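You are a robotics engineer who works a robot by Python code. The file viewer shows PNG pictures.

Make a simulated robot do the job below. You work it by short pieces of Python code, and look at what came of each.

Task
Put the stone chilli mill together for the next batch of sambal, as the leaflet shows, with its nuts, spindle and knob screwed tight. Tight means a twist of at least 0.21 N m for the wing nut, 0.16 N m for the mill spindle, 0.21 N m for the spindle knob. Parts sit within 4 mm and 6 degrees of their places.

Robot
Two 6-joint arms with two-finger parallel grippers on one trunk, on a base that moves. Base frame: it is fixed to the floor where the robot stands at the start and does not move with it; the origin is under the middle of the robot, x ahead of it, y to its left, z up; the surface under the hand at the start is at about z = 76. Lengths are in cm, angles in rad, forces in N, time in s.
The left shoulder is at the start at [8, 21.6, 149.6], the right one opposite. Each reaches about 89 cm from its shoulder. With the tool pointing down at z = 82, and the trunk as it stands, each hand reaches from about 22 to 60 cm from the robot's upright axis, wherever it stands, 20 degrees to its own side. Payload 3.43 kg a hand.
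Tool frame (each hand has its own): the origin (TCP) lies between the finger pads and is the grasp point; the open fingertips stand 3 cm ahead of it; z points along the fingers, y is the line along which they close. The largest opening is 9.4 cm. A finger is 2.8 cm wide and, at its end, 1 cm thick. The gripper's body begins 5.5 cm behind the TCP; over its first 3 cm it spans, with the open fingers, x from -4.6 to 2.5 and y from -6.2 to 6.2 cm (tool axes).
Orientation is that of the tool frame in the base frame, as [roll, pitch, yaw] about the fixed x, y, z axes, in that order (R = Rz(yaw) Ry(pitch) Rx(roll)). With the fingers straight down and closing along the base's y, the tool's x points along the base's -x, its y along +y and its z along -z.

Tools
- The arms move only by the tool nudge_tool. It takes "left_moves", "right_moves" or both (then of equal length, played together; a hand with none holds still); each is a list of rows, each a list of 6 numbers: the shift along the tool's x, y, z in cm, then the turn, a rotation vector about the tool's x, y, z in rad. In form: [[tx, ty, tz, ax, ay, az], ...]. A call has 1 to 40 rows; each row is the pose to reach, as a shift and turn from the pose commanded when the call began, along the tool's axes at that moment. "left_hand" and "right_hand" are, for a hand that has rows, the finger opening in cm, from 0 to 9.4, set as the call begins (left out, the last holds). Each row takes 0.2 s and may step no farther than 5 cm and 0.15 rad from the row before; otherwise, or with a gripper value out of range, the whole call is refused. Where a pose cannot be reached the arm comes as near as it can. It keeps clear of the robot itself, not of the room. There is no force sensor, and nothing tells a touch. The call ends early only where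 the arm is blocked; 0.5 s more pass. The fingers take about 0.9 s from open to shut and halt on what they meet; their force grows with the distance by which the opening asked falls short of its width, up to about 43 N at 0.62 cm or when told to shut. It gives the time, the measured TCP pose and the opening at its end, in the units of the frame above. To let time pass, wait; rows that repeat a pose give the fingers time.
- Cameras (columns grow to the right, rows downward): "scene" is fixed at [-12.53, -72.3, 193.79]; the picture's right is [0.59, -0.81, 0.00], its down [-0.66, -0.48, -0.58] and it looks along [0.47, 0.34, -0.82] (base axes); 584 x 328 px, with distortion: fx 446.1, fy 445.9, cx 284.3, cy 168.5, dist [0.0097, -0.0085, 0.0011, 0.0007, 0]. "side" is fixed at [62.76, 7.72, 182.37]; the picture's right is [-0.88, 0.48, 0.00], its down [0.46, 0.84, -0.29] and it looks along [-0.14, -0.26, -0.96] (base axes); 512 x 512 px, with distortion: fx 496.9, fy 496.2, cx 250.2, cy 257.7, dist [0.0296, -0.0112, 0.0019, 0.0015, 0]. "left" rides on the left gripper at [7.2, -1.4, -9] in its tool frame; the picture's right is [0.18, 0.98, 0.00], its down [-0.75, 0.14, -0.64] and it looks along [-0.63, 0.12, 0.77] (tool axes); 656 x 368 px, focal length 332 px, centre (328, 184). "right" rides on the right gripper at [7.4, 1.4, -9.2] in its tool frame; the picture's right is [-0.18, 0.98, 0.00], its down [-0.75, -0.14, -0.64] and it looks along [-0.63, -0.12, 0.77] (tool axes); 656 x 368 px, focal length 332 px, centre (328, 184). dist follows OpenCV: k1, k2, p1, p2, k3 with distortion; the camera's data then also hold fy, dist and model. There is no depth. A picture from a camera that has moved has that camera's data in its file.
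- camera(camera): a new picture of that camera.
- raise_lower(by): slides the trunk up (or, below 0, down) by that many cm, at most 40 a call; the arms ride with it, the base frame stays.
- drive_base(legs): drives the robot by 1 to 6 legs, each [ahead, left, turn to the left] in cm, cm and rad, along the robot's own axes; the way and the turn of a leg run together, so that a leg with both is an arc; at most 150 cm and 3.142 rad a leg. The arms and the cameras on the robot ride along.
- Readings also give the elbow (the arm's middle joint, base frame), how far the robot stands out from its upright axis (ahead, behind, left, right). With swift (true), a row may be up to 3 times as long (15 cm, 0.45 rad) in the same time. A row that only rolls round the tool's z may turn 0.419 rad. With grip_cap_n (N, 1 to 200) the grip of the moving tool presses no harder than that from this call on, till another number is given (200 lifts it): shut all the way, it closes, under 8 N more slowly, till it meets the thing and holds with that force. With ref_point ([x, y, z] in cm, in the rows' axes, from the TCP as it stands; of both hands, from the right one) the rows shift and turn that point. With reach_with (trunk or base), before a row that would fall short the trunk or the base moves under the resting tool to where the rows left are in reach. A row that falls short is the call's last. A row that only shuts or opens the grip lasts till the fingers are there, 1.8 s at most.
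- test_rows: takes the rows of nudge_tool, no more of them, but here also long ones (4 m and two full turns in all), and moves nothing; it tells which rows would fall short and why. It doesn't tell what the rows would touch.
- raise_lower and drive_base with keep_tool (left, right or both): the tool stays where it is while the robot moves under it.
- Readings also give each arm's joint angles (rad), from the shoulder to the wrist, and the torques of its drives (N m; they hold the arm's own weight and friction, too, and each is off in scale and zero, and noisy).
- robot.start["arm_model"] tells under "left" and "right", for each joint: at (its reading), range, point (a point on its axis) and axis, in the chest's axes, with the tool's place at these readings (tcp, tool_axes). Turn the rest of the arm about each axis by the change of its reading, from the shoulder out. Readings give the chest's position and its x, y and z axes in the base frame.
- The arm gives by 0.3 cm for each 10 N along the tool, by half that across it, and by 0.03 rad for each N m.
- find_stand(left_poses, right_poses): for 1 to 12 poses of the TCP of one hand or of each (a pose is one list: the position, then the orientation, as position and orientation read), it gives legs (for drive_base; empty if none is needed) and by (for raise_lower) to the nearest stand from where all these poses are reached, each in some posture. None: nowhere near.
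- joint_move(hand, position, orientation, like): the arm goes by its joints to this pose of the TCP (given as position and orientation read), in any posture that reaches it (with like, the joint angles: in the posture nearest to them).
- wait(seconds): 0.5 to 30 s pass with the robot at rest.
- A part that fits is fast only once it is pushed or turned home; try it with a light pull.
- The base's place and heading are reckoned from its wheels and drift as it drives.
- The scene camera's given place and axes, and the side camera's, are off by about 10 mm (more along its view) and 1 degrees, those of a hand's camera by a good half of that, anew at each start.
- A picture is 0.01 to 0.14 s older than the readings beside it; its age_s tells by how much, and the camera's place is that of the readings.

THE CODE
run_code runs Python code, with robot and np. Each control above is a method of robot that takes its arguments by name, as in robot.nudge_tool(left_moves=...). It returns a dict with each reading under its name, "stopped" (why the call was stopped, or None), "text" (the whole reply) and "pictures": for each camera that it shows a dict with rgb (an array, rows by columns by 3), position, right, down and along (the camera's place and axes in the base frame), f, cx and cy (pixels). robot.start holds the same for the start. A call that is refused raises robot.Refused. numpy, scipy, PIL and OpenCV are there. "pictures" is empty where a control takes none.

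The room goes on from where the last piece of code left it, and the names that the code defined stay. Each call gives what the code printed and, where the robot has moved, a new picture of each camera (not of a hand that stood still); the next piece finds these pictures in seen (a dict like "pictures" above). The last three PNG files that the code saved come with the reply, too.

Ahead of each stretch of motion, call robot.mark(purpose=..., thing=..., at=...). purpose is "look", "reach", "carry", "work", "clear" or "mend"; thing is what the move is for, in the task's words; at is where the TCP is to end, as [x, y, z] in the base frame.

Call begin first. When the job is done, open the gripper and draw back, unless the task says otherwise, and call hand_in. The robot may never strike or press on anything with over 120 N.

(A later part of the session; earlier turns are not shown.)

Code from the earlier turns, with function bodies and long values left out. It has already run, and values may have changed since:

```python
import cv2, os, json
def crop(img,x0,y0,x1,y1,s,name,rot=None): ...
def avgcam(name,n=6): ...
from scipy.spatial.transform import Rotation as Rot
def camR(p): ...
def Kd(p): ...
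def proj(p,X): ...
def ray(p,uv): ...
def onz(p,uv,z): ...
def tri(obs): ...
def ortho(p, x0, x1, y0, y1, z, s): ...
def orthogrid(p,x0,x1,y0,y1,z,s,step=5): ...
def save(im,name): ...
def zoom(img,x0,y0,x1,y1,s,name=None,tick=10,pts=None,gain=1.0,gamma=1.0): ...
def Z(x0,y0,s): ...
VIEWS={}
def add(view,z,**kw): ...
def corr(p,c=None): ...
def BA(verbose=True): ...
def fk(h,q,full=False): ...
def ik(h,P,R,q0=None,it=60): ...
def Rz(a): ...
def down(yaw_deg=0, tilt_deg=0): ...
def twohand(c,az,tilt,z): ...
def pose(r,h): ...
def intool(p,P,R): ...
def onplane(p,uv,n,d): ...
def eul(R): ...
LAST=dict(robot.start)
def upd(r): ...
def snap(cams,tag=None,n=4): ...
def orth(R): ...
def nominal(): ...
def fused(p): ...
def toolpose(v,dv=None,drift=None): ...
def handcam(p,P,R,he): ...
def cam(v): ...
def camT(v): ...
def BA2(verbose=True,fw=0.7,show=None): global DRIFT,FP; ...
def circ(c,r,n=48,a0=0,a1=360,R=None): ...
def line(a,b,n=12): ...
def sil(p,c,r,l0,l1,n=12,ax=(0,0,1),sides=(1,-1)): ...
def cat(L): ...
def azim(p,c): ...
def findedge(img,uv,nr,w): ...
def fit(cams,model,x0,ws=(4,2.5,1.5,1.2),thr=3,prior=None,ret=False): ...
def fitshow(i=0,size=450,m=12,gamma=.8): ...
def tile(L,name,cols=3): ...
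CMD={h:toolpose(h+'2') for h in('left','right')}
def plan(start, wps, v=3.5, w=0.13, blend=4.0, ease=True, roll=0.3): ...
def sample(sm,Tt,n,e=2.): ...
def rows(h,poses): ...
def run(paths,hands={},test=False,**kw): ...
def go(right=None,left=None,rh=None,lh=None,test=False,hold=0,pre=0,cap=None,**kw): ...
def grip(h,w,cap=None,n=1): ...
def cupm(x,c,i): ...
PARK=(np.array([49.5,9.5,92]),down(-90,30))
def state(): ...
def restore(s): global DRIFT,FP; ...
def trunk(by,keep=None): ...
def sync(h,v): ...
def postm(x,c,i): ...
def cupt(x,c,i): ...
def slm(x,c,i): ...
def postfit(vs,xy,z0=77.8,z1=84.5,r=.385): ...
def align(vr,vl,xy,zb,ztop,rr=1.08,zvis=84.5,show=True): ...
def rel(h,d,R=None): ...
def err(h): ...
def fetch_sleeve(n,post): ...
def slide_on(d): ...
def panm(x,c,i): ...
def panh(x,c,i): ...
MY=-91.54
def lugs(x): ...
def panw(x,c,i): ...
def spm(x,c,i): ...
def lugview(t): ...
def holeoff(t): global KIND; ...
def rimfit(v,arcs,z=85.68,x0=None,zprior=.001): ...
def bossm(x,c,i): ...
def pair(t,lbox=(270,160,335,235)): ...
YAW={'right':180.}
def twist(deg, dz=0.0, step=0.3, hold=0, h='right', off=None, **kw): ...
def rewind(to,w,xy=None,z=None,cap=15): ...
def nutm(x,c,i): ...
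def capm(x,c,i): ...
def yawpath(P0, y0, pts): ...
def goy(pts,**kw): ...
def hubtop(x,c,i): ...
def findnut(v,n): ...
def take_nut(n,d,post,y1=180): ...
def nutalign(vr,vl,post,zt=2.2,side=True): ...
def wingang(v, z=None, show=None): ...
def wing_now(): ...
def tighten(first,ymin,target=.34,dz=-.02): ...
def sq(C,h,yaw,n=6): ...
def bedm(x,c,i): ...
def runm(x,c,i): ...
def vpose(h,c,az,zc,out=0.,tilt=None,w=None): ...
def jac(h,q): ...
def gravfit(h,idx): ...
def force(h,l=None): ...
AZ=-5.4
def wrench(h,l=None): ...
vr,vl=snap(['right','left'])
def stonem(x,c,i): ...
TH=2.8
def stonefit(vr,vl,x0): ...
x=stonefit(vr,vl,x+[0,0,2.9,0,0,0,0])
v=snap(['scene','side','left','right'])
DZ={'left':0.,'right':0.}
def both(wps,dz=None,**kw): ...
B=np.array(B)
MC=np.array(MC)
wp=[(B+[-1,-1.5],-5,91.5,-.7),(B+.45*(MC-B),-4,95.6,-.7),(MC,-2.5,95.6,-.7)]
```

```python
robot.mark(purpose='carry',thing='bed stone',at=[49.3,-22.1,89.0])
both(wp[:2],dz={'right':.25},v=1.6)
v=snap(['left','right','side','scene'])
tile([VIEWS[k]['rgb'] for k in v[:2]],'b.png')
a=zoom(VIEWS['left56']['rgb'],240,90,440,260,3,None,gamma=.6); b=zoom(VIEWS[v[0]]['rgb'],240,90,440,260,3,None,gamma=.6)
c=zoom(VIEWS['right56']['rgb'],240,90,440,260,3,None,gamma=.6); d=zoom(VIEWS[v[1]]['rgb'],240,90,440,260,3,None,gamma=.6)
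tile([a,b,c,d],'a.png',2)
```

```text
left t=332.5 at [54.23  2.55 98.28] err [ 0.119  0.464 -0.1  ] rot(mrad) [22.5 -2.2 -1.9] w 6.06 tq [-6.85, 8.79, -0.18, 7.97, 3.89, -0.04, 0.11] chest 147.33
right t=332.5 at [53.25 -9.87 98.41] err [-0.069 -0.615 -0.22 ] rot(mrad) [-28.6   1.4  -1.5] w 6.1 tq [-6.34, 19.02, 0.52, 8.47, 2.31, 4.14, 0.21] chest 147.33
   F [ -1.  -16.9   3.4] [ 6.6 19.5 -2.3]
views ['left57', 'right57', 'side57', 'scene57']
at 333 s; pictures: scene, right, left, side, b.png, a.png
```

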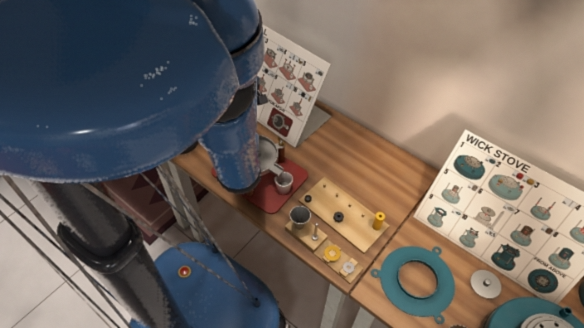

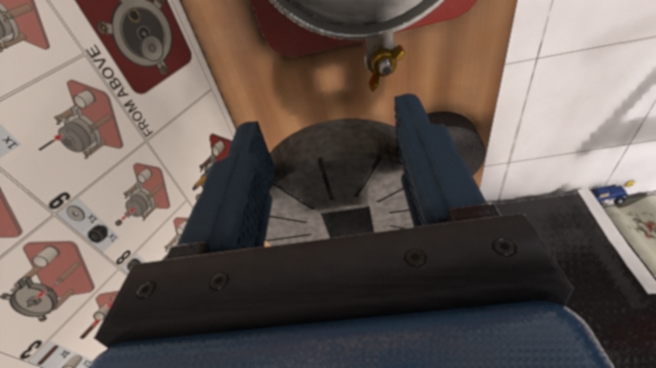

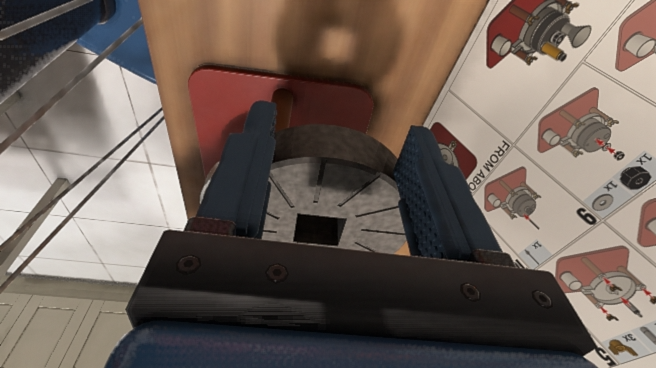

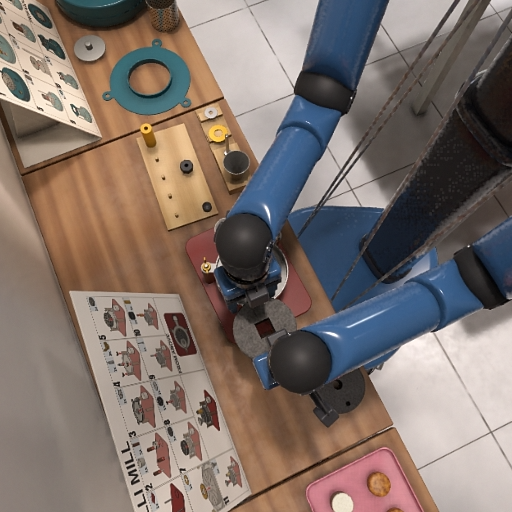

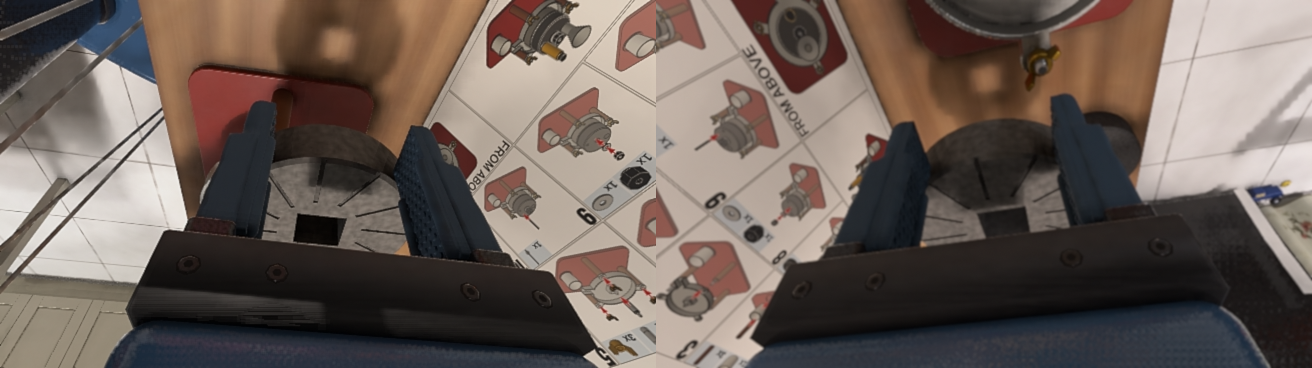

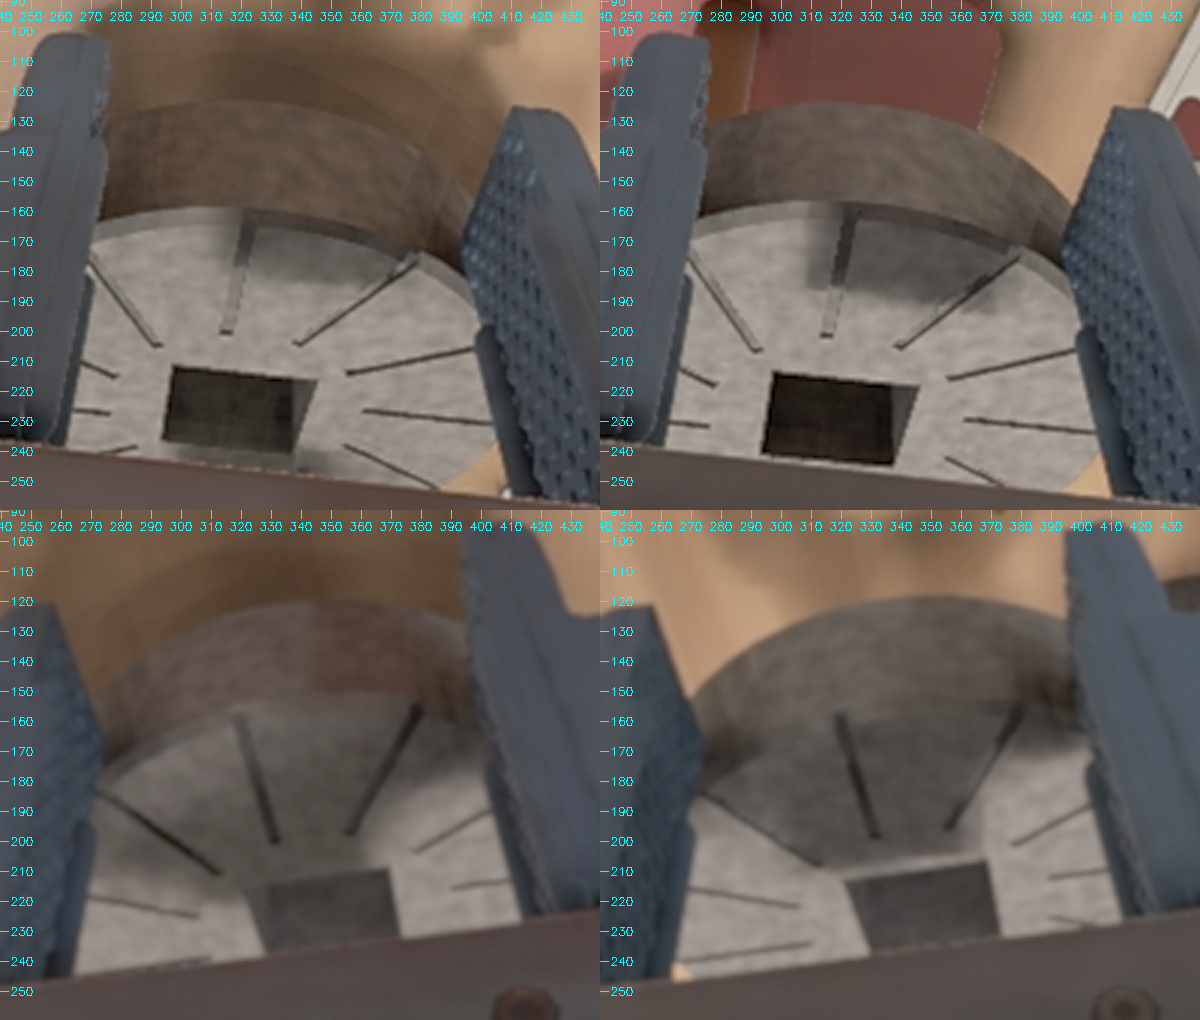

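```python
c=B+.45*(MC-B); print(c,TH)
x=stonefit('right57','left57',[c[0]+.02,c[1]-.05,96.5,0,0,-3.5,5.3])
```

```text
[53.715 -3.584] 2.8
stone [53.724 -3.638 96.486 -0.02   0.005 -3.259  5.324] n=84/88 med=0.15
at 333 s; pictures: a.png
```

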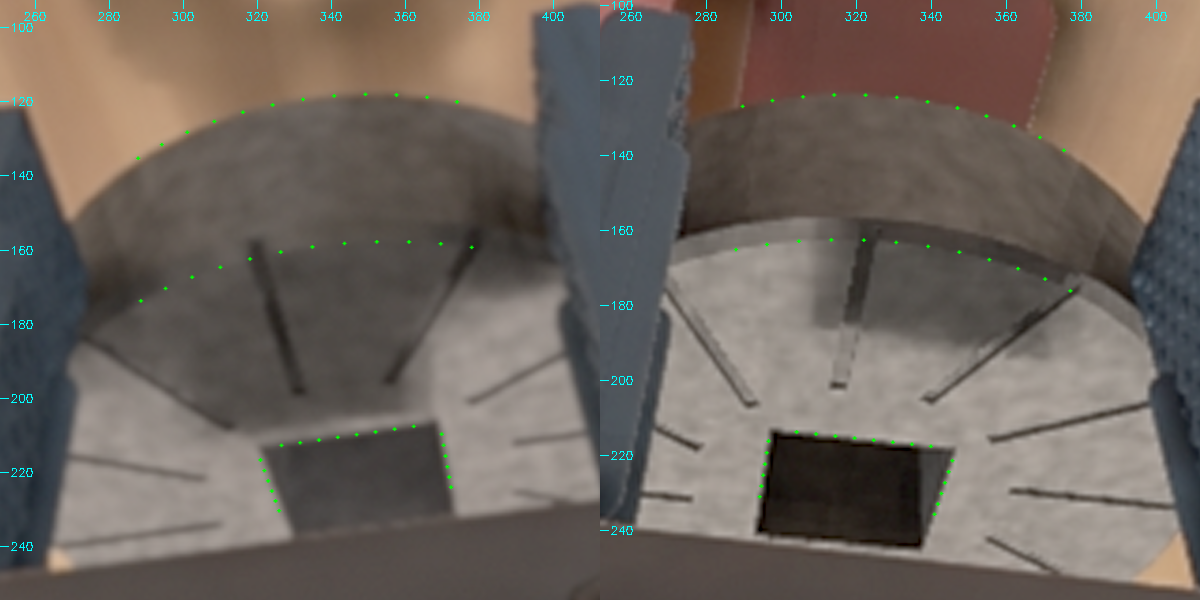

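```python
C5=MC+[0.0,0.04]
both([(C5,-2.6,95.6,-.7,1.6),(C5,-2.6,94.4,-.7,.7)],dz={'right':.12},blend=.8)
v=snap(['left','right','side'])
x=stonefit(v[1],v[0],[C5[0],C5[1]-.05,95.3,0,0,-1.9,5.32])
save(zoom(VIEWS[v[2]]['rgb'],190,210,310,330,6,None,gamma=.8),'b.png')
```

```text
left t=335.6 at [ 49.48 -10.24  96.89] err [-0.038  0.502 -0.29 ] rot(mrad) [34.9  6.1  6.7] w 6.08 tq [-8.55, 13.69, -0.04, 9.61, 4.08, 2.39, 0.04] chest 147.33
right t=335.6 at [ 48.85 -22.69  97.25] err [-0.152 -0.592 -0.05 ] rot(mrad) [-29.5   2.8   6.4] w 6.12 tq [-5.62, 12.04, -0.25, 8.57, 3.06, 3.11, 0.13] chest 147.33
   F [  0.8 -20.6   2.6] [ 5.6 18.1  0.3]
views ['left58', 'right58', 'side58']
stone [ 49.21  -16.366  95.209   0.006  -0.001  -3.122   5.215] n=76/88 med=0.23
at 336 s; pictures: scene, right, left, side, a.png, b.png
```

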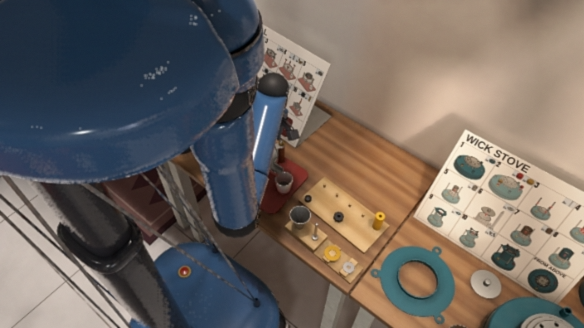

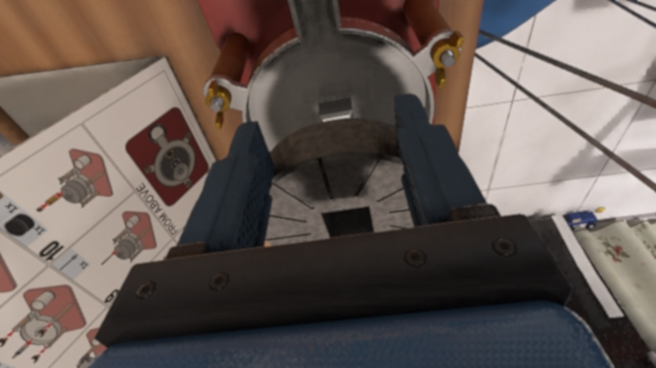

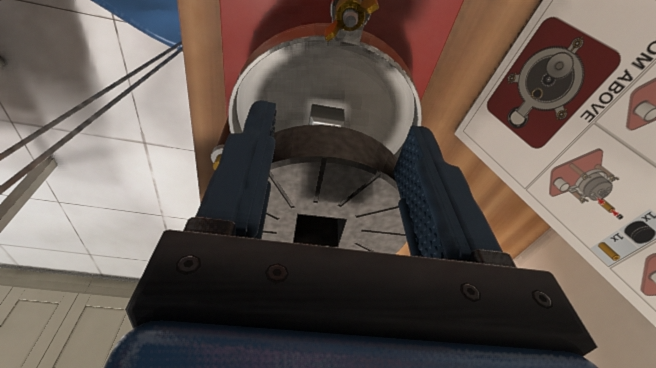

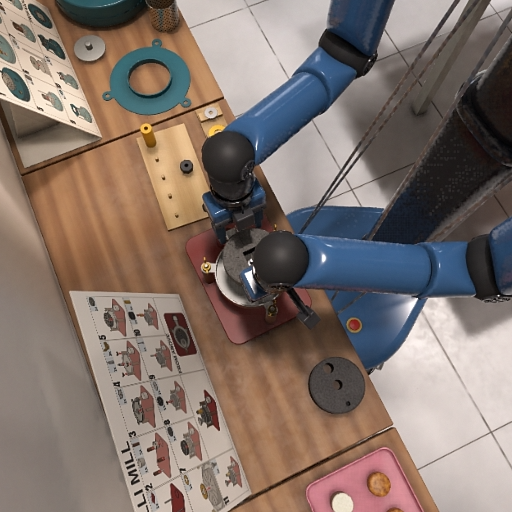

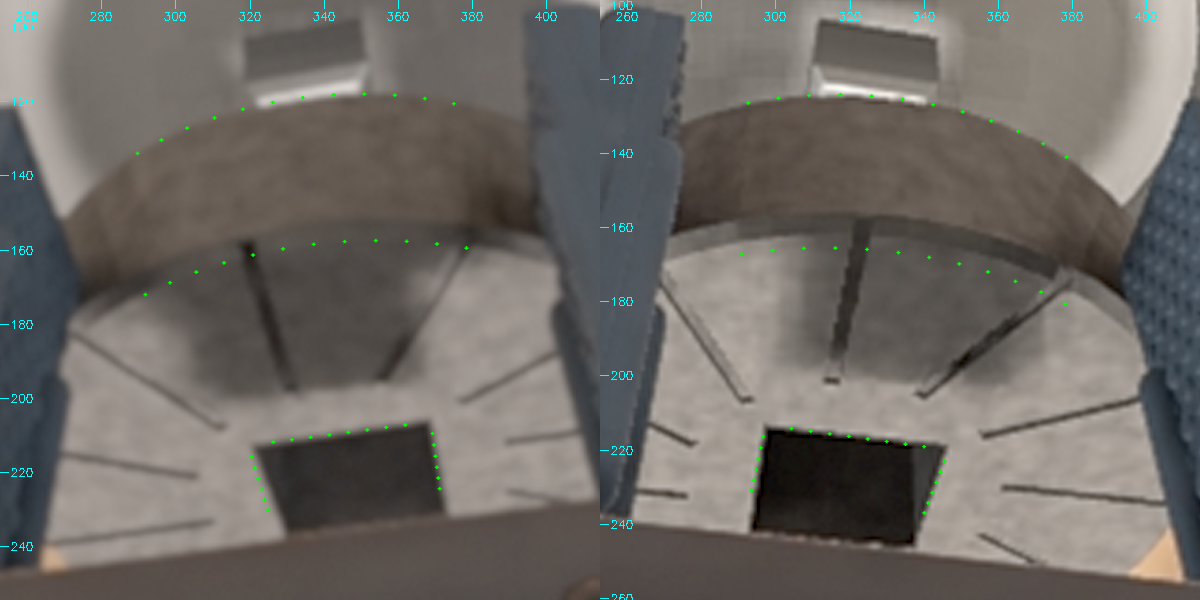

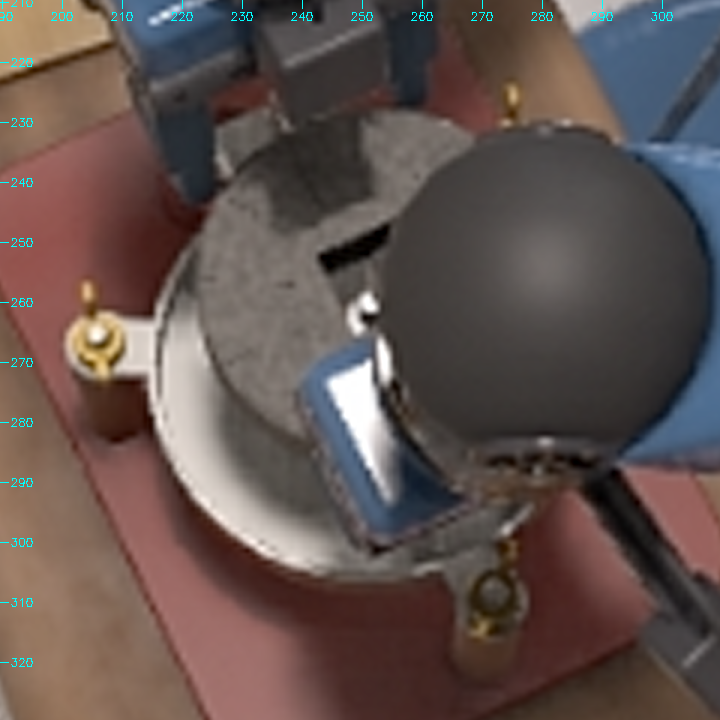

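```python
out=[]
for k in('right58','left58'):
    c=cam(k); out.append(zoom(VIEWS[k]['rgb'],295,80,375,140,8,None,gamma=.8,pts=[proj(c,sq(np.array([*MC,84.15]),1.28,-2,8)[0]),proj(c,sq(np.array([*MC,85.8]),1.28,-2,8)[0])]))
tile(out,'a.png')
def bossm(x,c,i):
    s=1 if c['cam']=='left' else -1; R=Rz(np.radians(x[2])); f=lambda a,b,z:np.array([x[0],x[1],z])+R@np.array([a,b,0]); h=x[3]
    return cat([line(f(-1,s*h,x[4]),f(1,s*h,x[4]),10),line(f(h,s*h,84.4),f(h,s*h,85.5),6),line(f(-h,s*h,84.4),f(-h,s*h,85.5),6)])
for k in('right58','left58'):
    print(k,fit([cam(k)],bossm,[*MC,-2,1.28,84.15],ws=(3,2,1.2),thr=2,prior=[1,1,5,.05,.01]),fit.info)
def holem(x,c,i):
    R=Rz(np.radians(x[3])); C=x[:3]; s=1 if c['cam']=='left' else -1; h=1.385; f=lambda a,b,z=0:C+R@np.array([a,b,z])
    return cat([line(f(-1,s*h),f(1,s*h),12),line(f(h,s*1.1),f(h,-s*.6),8),line(f(-h,s*1.1),f(-h,-s*.6),8)])
for k in('right58','left58'):
    print(k,fit([cam(k)],holem,[49.2,-16.4,95.22,-2],ws=(3,2,1.2),thr=2,prior=[1,1,.005,5]),fit.info)
```

```text
right58 [ 49.294 -16.511  -2.306   1.265  84.15 ] n=22/22 med=0.06
left58 [ 49.365 -16.419  -1.893   1.294  84.15 ] n=22/22 med=0.08
right58 [ 49.162 -16.384  95.219  -1.405] n=28/28 med=0.11
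left58 [ 49.24  -16.319  95.218  -0.584] n=28/28 med=0.20
at 336 s; pictures: a.png
```

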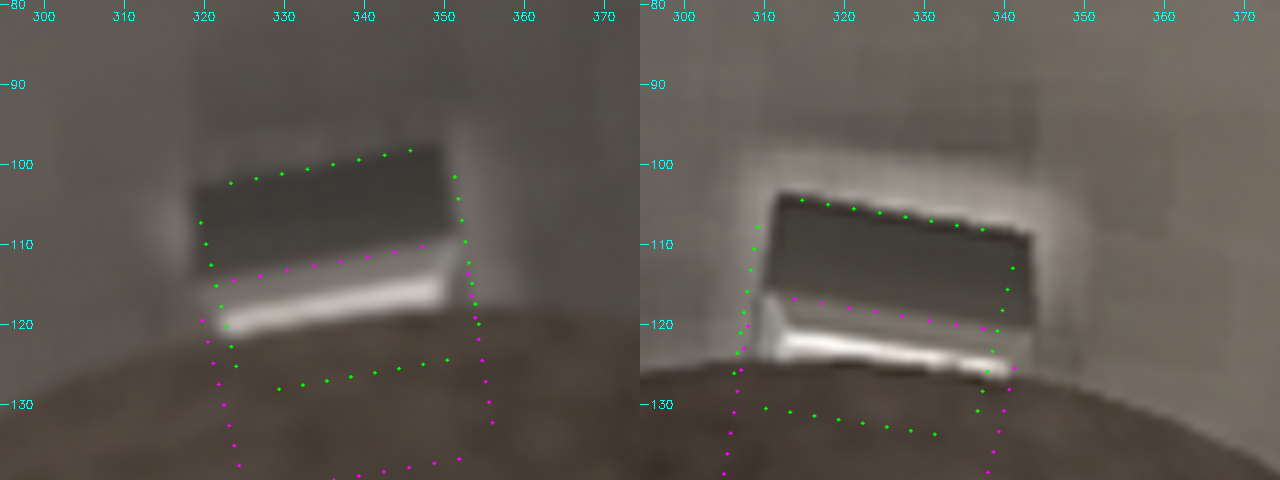

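```python
C5=C5+[.09,-.09]
both([(C5,-3.4,93.2,-.7,.8),(C5,-3.4,88.5,-.7,1.0)],blend=.5)
v=snap(['left','right','side'])
for k in v[:2]:
    print(k,fit([cam(k)],holem,[49.3,-16.45,89.3,-2],ws=(3,2,1.2),thr=2,prior=[1,1,.005,5]),fit.info)
x=stonefit(v[1],v[0],[C5[0],C5[1],89.3,0,0,-1.9,5.32])
tile([zoom(VIEWS[k]['rgb'],200,20,470,260,2.6,None,gamma=.7) for k in v[:2]],'b.png')
```

```text
left t=337.7 at [ 49.56 -10.34  91.13] err [-0.127  0.496 -0.15 ] rot(mrad) [25.8  2.1  7.1] w 6.08 tq [-6.65, 12.48, 0.09, 9.65, 3.64, 2.26, -0.01] chest 147.33
right t=337.7 at [ 48.91 -22.84  91.15] err [-0.103 -0.656 -0.25 ] rot(mrad) [-25.3   6.    5.7] w 6.13 tq [-5.37, 11.83, 0.34, 8.48, 2.86, 2.62, 0.07] chest 147.33
   F [  1.8 -18.1   0.2] [ 4.9 16.1 -1. ]
views ['left59', 'right59', 'side59']
left59 [ 49.283 -16.396  89.298  -1.578] n=28/28 med=0.20
right59 [ 49.31  -16.682  89.299  -2.22 ] n=26/28 med=0.09
stone [ 49.301 -16.545  89.178  -0.006   0.013  -1.673   5.321] n=81/88 med=0.11
at 338 s; pictures: scene, right, left, side, a.png, b.png
```

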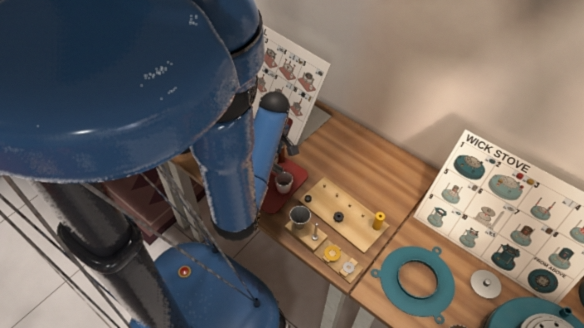

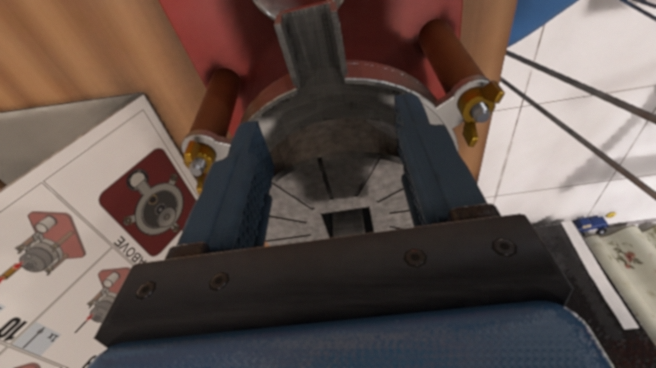

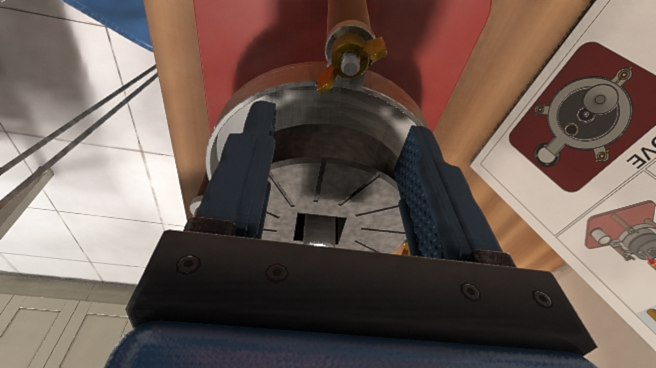

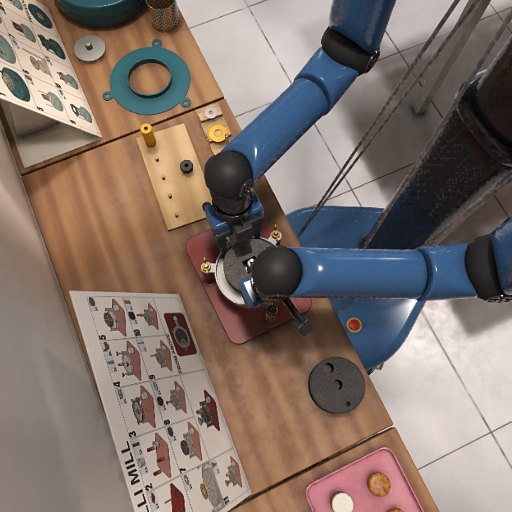

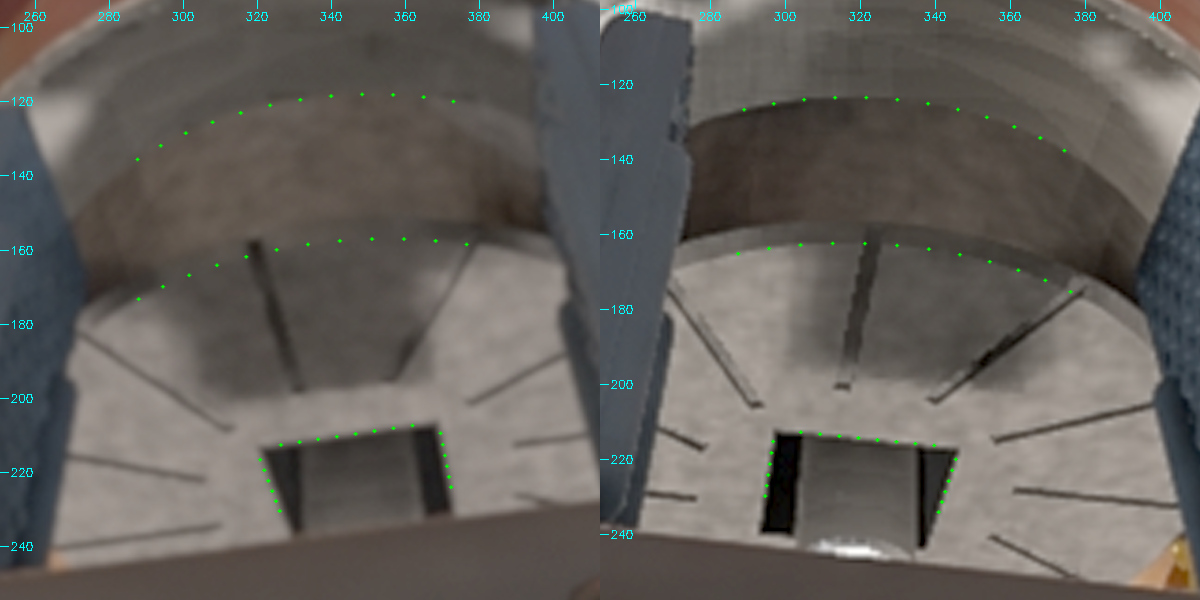

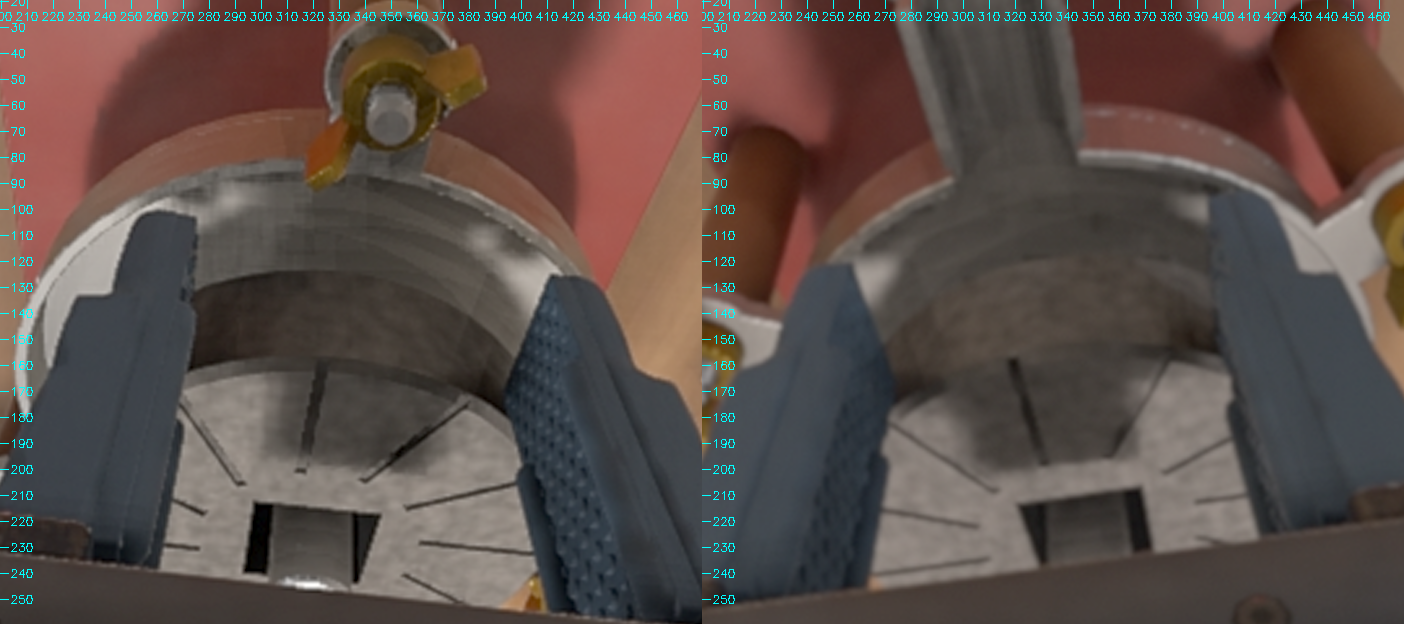

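```python
C5=C5+[0,.06]
both([(C5,-3.6,87.9,-.7,.4),(C5,-3.6,86.2,-.7,.4)],blend=.2)
v=snap(['left','right','side'])
x=stonefit(v[1],v[0],[49.3,-16.48,86.97,0,0,-1.9,5.32])
tile([zoom(VIEWS[k]['rgb'],200,20,470,260,2.6,None,gamma=.7) for k in v[:2]],'b.png')
```

```text
left t=339.6 at [ 49.65 -10.11  88.98] err [-0.057  0.667 -0.   ] rot(mrad) [24.7  1.1  2.7] w 6.08 tq [-7.45, 11.56, 0.0, 9.02, 4.19, 1.96, 0.12] chest 147.34
right t=339.6 at [ 48.96 -22.75  89.01] err [-0.033 -0.627 -0.09 ] rot(mrad) [-29.5   3.4  -0.2] w 6.13 tq [-5.77, 12.58, 0.15, 8.83, 3.06, 2.78, 0.12] chest 147.34
   F [ -0.1 -19.8  -1.4] [ 5.2 17.2 -1.2]
views ['left60', 'right60', 'side60']
stone [ 49.31  -16.445  87.     -0.001   0.005  -0.455   5.334] n=79/88 med=0.24
at 340 s; pictures: scene, right, left, side, a.png, b.png
```

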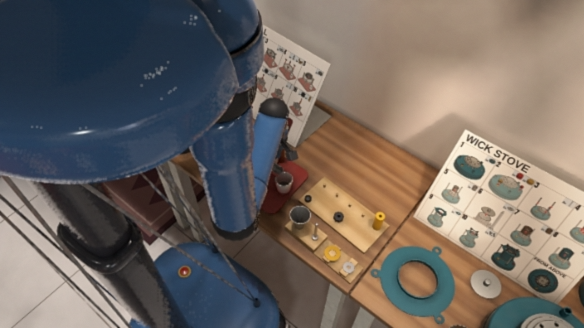

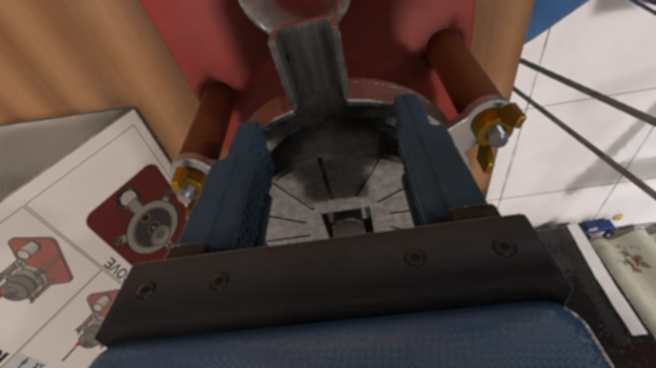

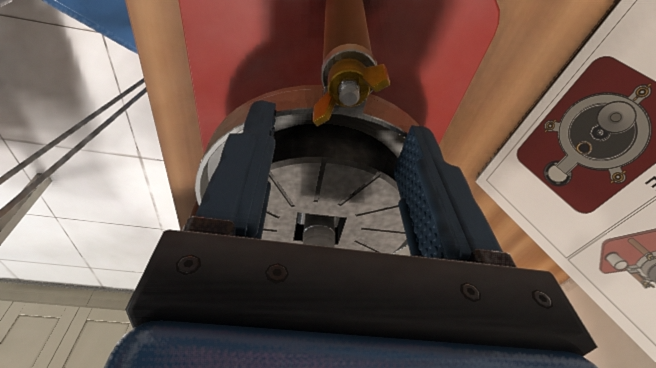

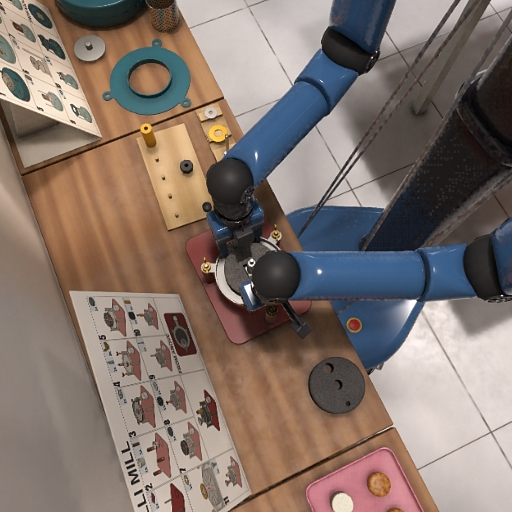

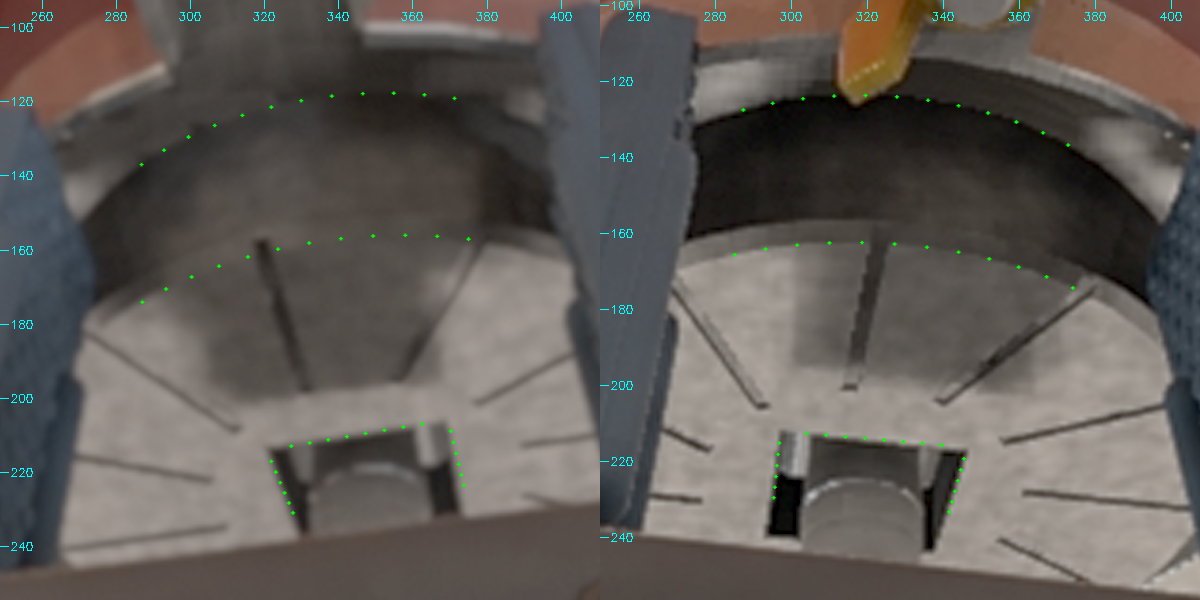

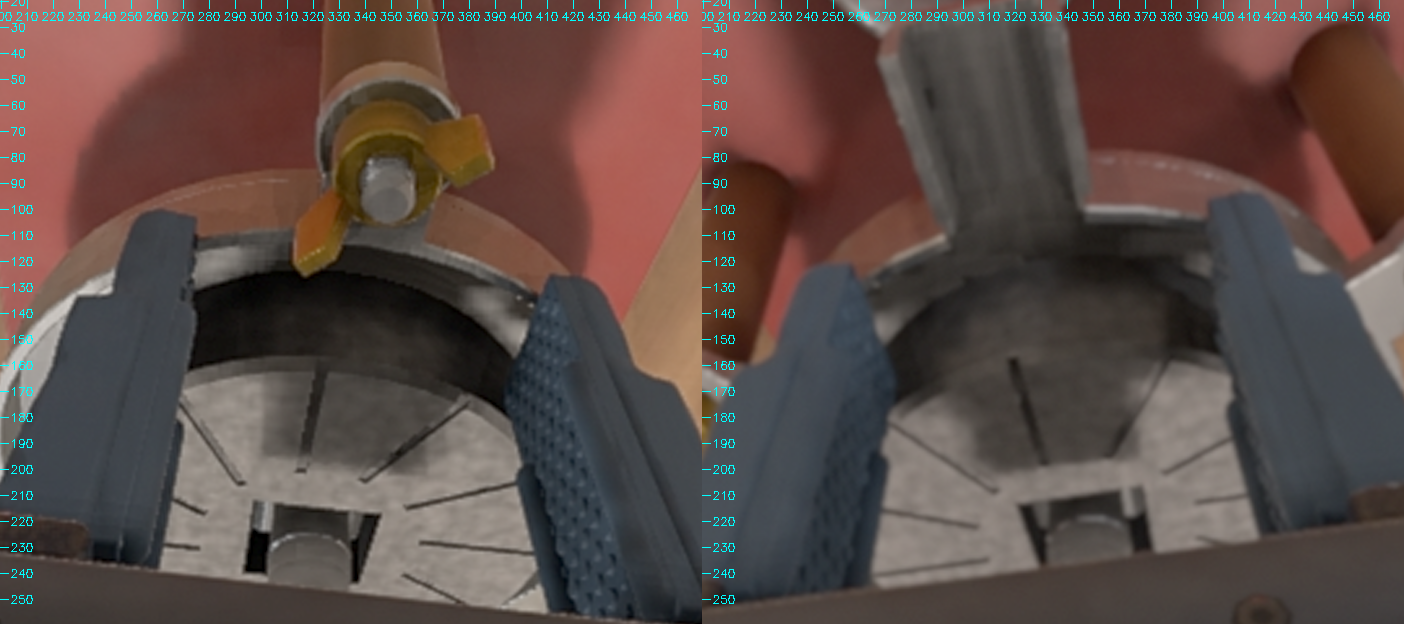

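```python
def ringm(x,c,i): return cat([circ(x[:3],x[3],32),circ(x[:3],x[4],16)])
x=fit([cam('side56'),cam('scene56')],ringm,[39.2,-51.8,77.9,2.15,.95],ws=(3,2,1.2),thr=3,prior=[1,1,.5,.3,.3]); print(x,fit.info)
a=[fitshow(0,450,m=14),fitshow(1,450,m=14)]
x=fit([cam('side56'),cam('scene56')],ringm,[38,-57.5,77.9,1.4,.45],ws=(3,2,1.2),thr=3,prior=[1,1,.5,.3,.3]); print(x,fit.info)
a+=[fitshow(0,450,m=14),fitshow(1,450,m=14)]
tile(a,'a.png',2)
print(PARK)
# earlier right-hand views that saw the washers
for k,p in VIEWS.items():
    if p.get('cam')=='right' and p.get('drove'):
        try:
            c=cam(k); d=np.array([39.2,-51.8,77.9])-c['position']; uv=proj(c,[39.2,-51.8,77.9])[0]
            if d@np.array(c['along'])>0 and 20<uv[0]<636 and 10<uv[1]<230: print(k,uv.round(0),np.linalg.norm(d).round(1))
        except Exception as e: pass
```

```text
[ 39.213 -51.807  77.888   2.233   0.83 ] n=96/96 med=0.21
[ 38.237 -57.603  78.077   1.478   0.496] n=95/96 med=0.12
(array([49.5,  9.5, 92. ]), array([[-0.   ,  1.   ,  0.   ],
       [ 0.866,  0.   , -0.5  ],
       [-0.5  ,  0.   , -0.866]]))
at 340 s; pictures: a.png
```

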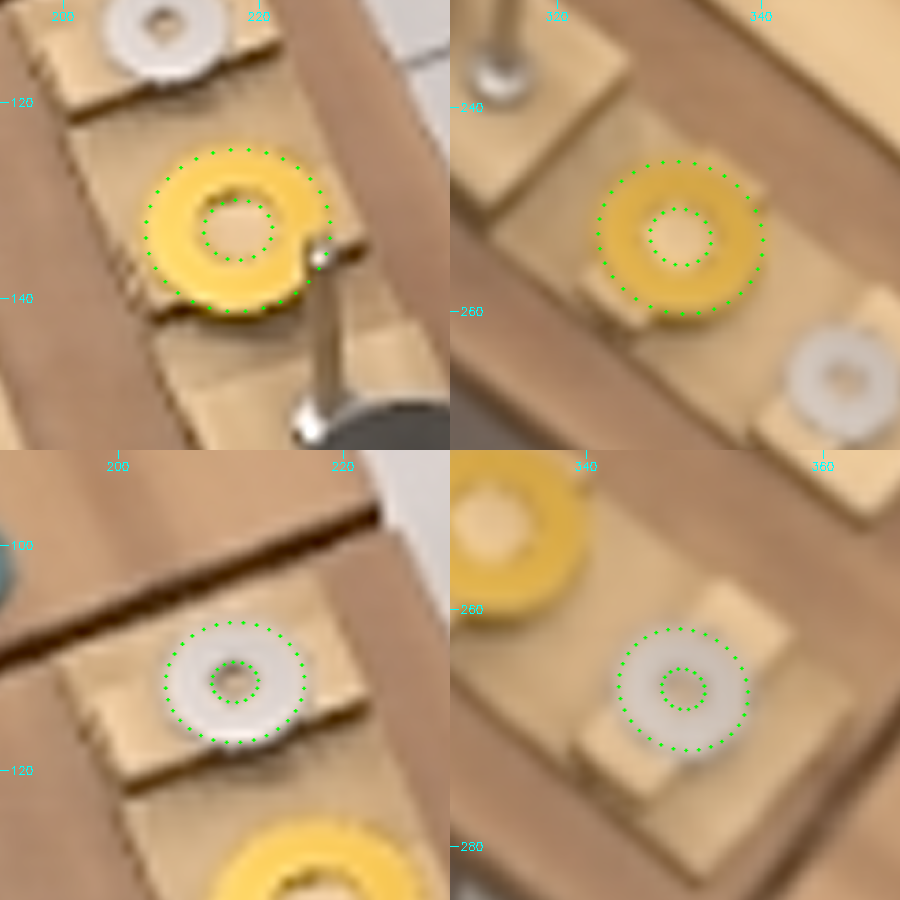

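```python
c=camT('right57')
for uv in [(135,265),(525,215),(98,340),(573,285),(185,247),(497,207)]:
    print(uv,onz(c,[uv],-5.5).round(2))
c=camT('left57')
for uv in [(162,231),(555,272),(128,305),(595,345)]:
    print(uv,onz(c,[uv],-5.5).round(2))
s=cam('side56')
print('riser',onz(s,[(208.6,141.7),(231,134)],77.6),onz(s,[(200.5,121),(222.3,113.5)],77.7),onz(s,[(194.5,110.3),(217,102.5)],77.7))
z=Z(0,0,1)
tile([zoom(VIEWS['side56']['rgb'],185,95,265,195,8,None)],'a.png')
tile([zoom(VIEWS['scene56']['rgb'],275,195,375,285,8,None)],'b.png')
print(tri([(s,np.array([226.2,135.6])),(cam('scene56'),np.array([316.2,223.]))]))
```

```text
(135, 265) [ 2.36 -4.63 -5.5 ]
(525, 215) [ 2.37  4.75 -5.5 ]
(98, 340) [-1.16 -8.11 -5.5 ]
(573, 285) [-0.77  6.57 -5.5 ]
(185, 247) [ 2.78 -3.07 -5.5 ]
(497, 207) [ 2.74  4.11 -5.5 ]
(162, 231) [ 2.31 -4.8  -5.5 ]
(555, 272) [ 2.35  4.88 -5.5 ]
(128, 305) [-1.08 -6.16 -5.5 ]
(595, 345) [-1.28  8.89 -5.5 ]
riser [[ 42.131 -50.92   77.6  ]
 [ 36.515 -50.273  77.6  ]] [[ 41.334 -56.772  77.7  ]
 [ 35.793 -56.167  77.7  ]] [[ 41.288 -60.094  77.7  ]
 [ 35.519 -59.499  77.7  ]]
(array([ 40.   , -45.304,  86.778]), [[-0.2, -0.1], [-0.2, 0.0]])
at 340 s; pictures: a.png, b.png
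```

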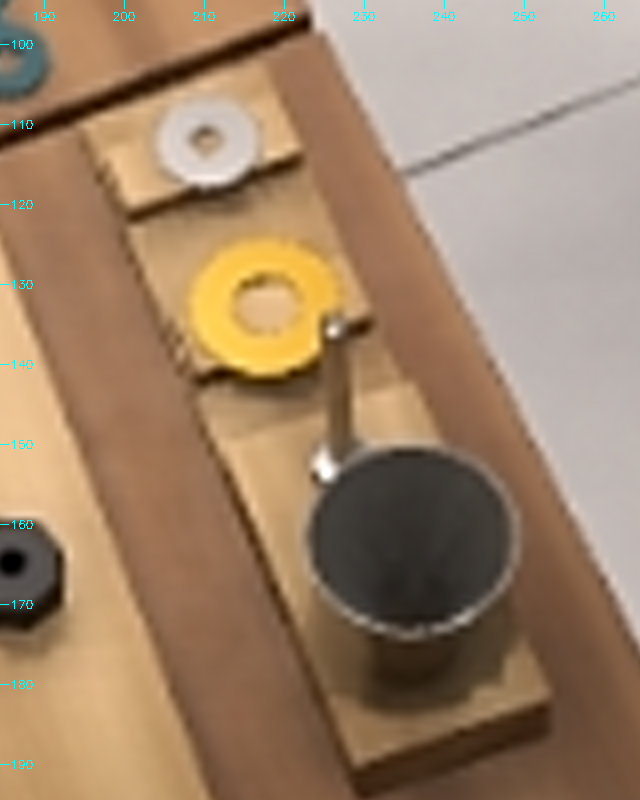

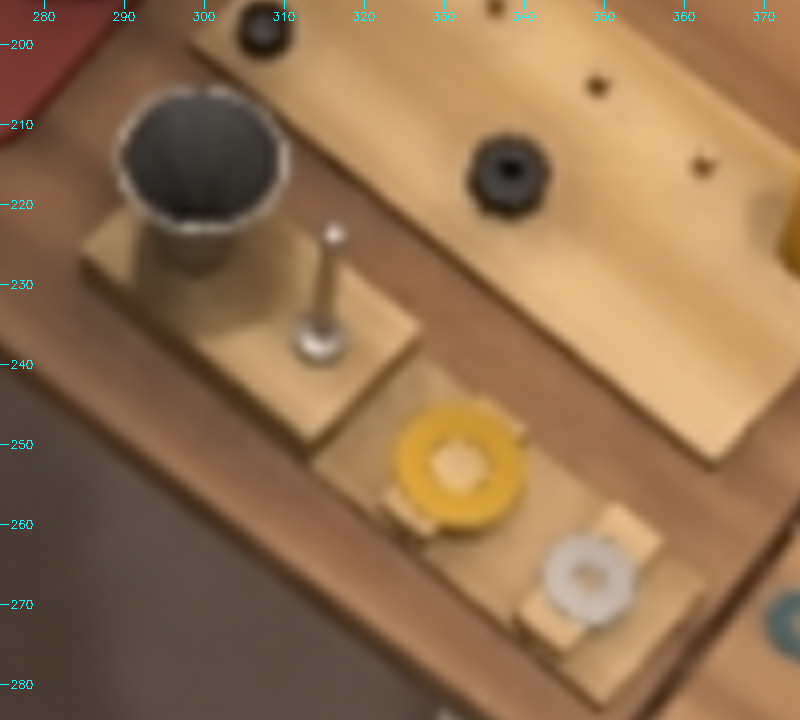

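```python
robot.mark(purpose='clear',thing='bed stone',at=[49.0,-23.7,89.6])
both([(C5,-3.6,86.25,.15,.4),(C5,-3.6,87.6,.6,.8)],dz={'right':0.},blend=.3)
BW=np.array([39.21,-51.81])
robot.mark(purpose='reach',thing='brass washer',at=[39.2,-51.8,80.4])
PARK=(np.array([49.5,3.,96.5]),down(-90,30))
R_=[rel('right',[0,-2,3.5]),((44.5,-49.5,92.5),down(5)),((39.3,-51.8,88.5),down(-6.5)),((39.2,-51.8,84.5),down(-6.5),2.)]
L_=[rel('left',[0,2,4]),PARK]
go(right=R_,left=L_,test=True)
go(right=R_,left=L_,rh=5.6,cap=200); YAW['right']=-6.5
v=snap(['right','left','side','scene'])
x=fit([cam(v[0])],ringm,[*BW,77.9,2.22,.95],ws=(6,3,2,1.2),thr=3,prior=[1,1,.01,.3,.3]); print(x,fit.info)
tile([fitshow(0,700,m=50),cv2.resize(zoom(VIEWS[v[1]]['rgb'],260,100,400,240,5,None,gamma=.8),(700,700))],'a.png')
```

```text
left t=341.1 at [49.59 -9.27 90.36] err [-0.199  0.21  -0.02 ] rot(mrad) [-0.4 -0.6 -0.9] w 5.99 tq [0.06, 7.06, -0.18, 6.72, 0.12, -0.06, 0.02] chest 147.33
right t=341.1 at [ 48.87 -23.39  90.49] err [-0.041  0.03   0.11 ] rot(mrad) [-1.6  0.7 -2.3] w 6.02 tq [0.73, 4.96, 0.15, 6.32, 0.05, 0.05, 0.08] chest 147.33
   F [ 0.3 -0.  -0.9] [-0.6  0.2  0.2]
19 rows: right hand would fall short: row 15, 16, 17, 18, 19 (row 15: the arm would meet the robot's body; short by 0.4 cm and 0.017 rad; no clear posture reaches the last pose from here; it does with the base 0.0 cm ahead and 10.0 to the left; it does with the tool turned by [-0.157, 0.209, 0.0] rad about the base axes; with reach_with the robot looks for a place from which the rows are in reach)
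left t=344.9 at [49.64  1.21 96.2 ] err [ 0.14 -1.79 -0.3 ] rot(mrad) [ 62.6  -6.2 -10.7] w 5.99 tq [-0.93, 5.84, -0.47, 7.03, 0.38, -0.15, 0.09] chest 147.33
right t=344.9 at [ 41.6  -50.83  90.31] err [2.4  0.97 5.81] rot(mrad) [ 3.4 -2.2 87.9] w 5.6 tq [-0.17, 3.65, -0.27, 6.3, -0.1, 0.01, -0.02] chest 147.33
views ['right61', 'left61', 'side61', 'scene61']
[ 39.226 -51.889  77.9     2.252   1.03 ] n=38/48 med=0.09
at 345 s; pictures: scene, right, left, side, a.png
```

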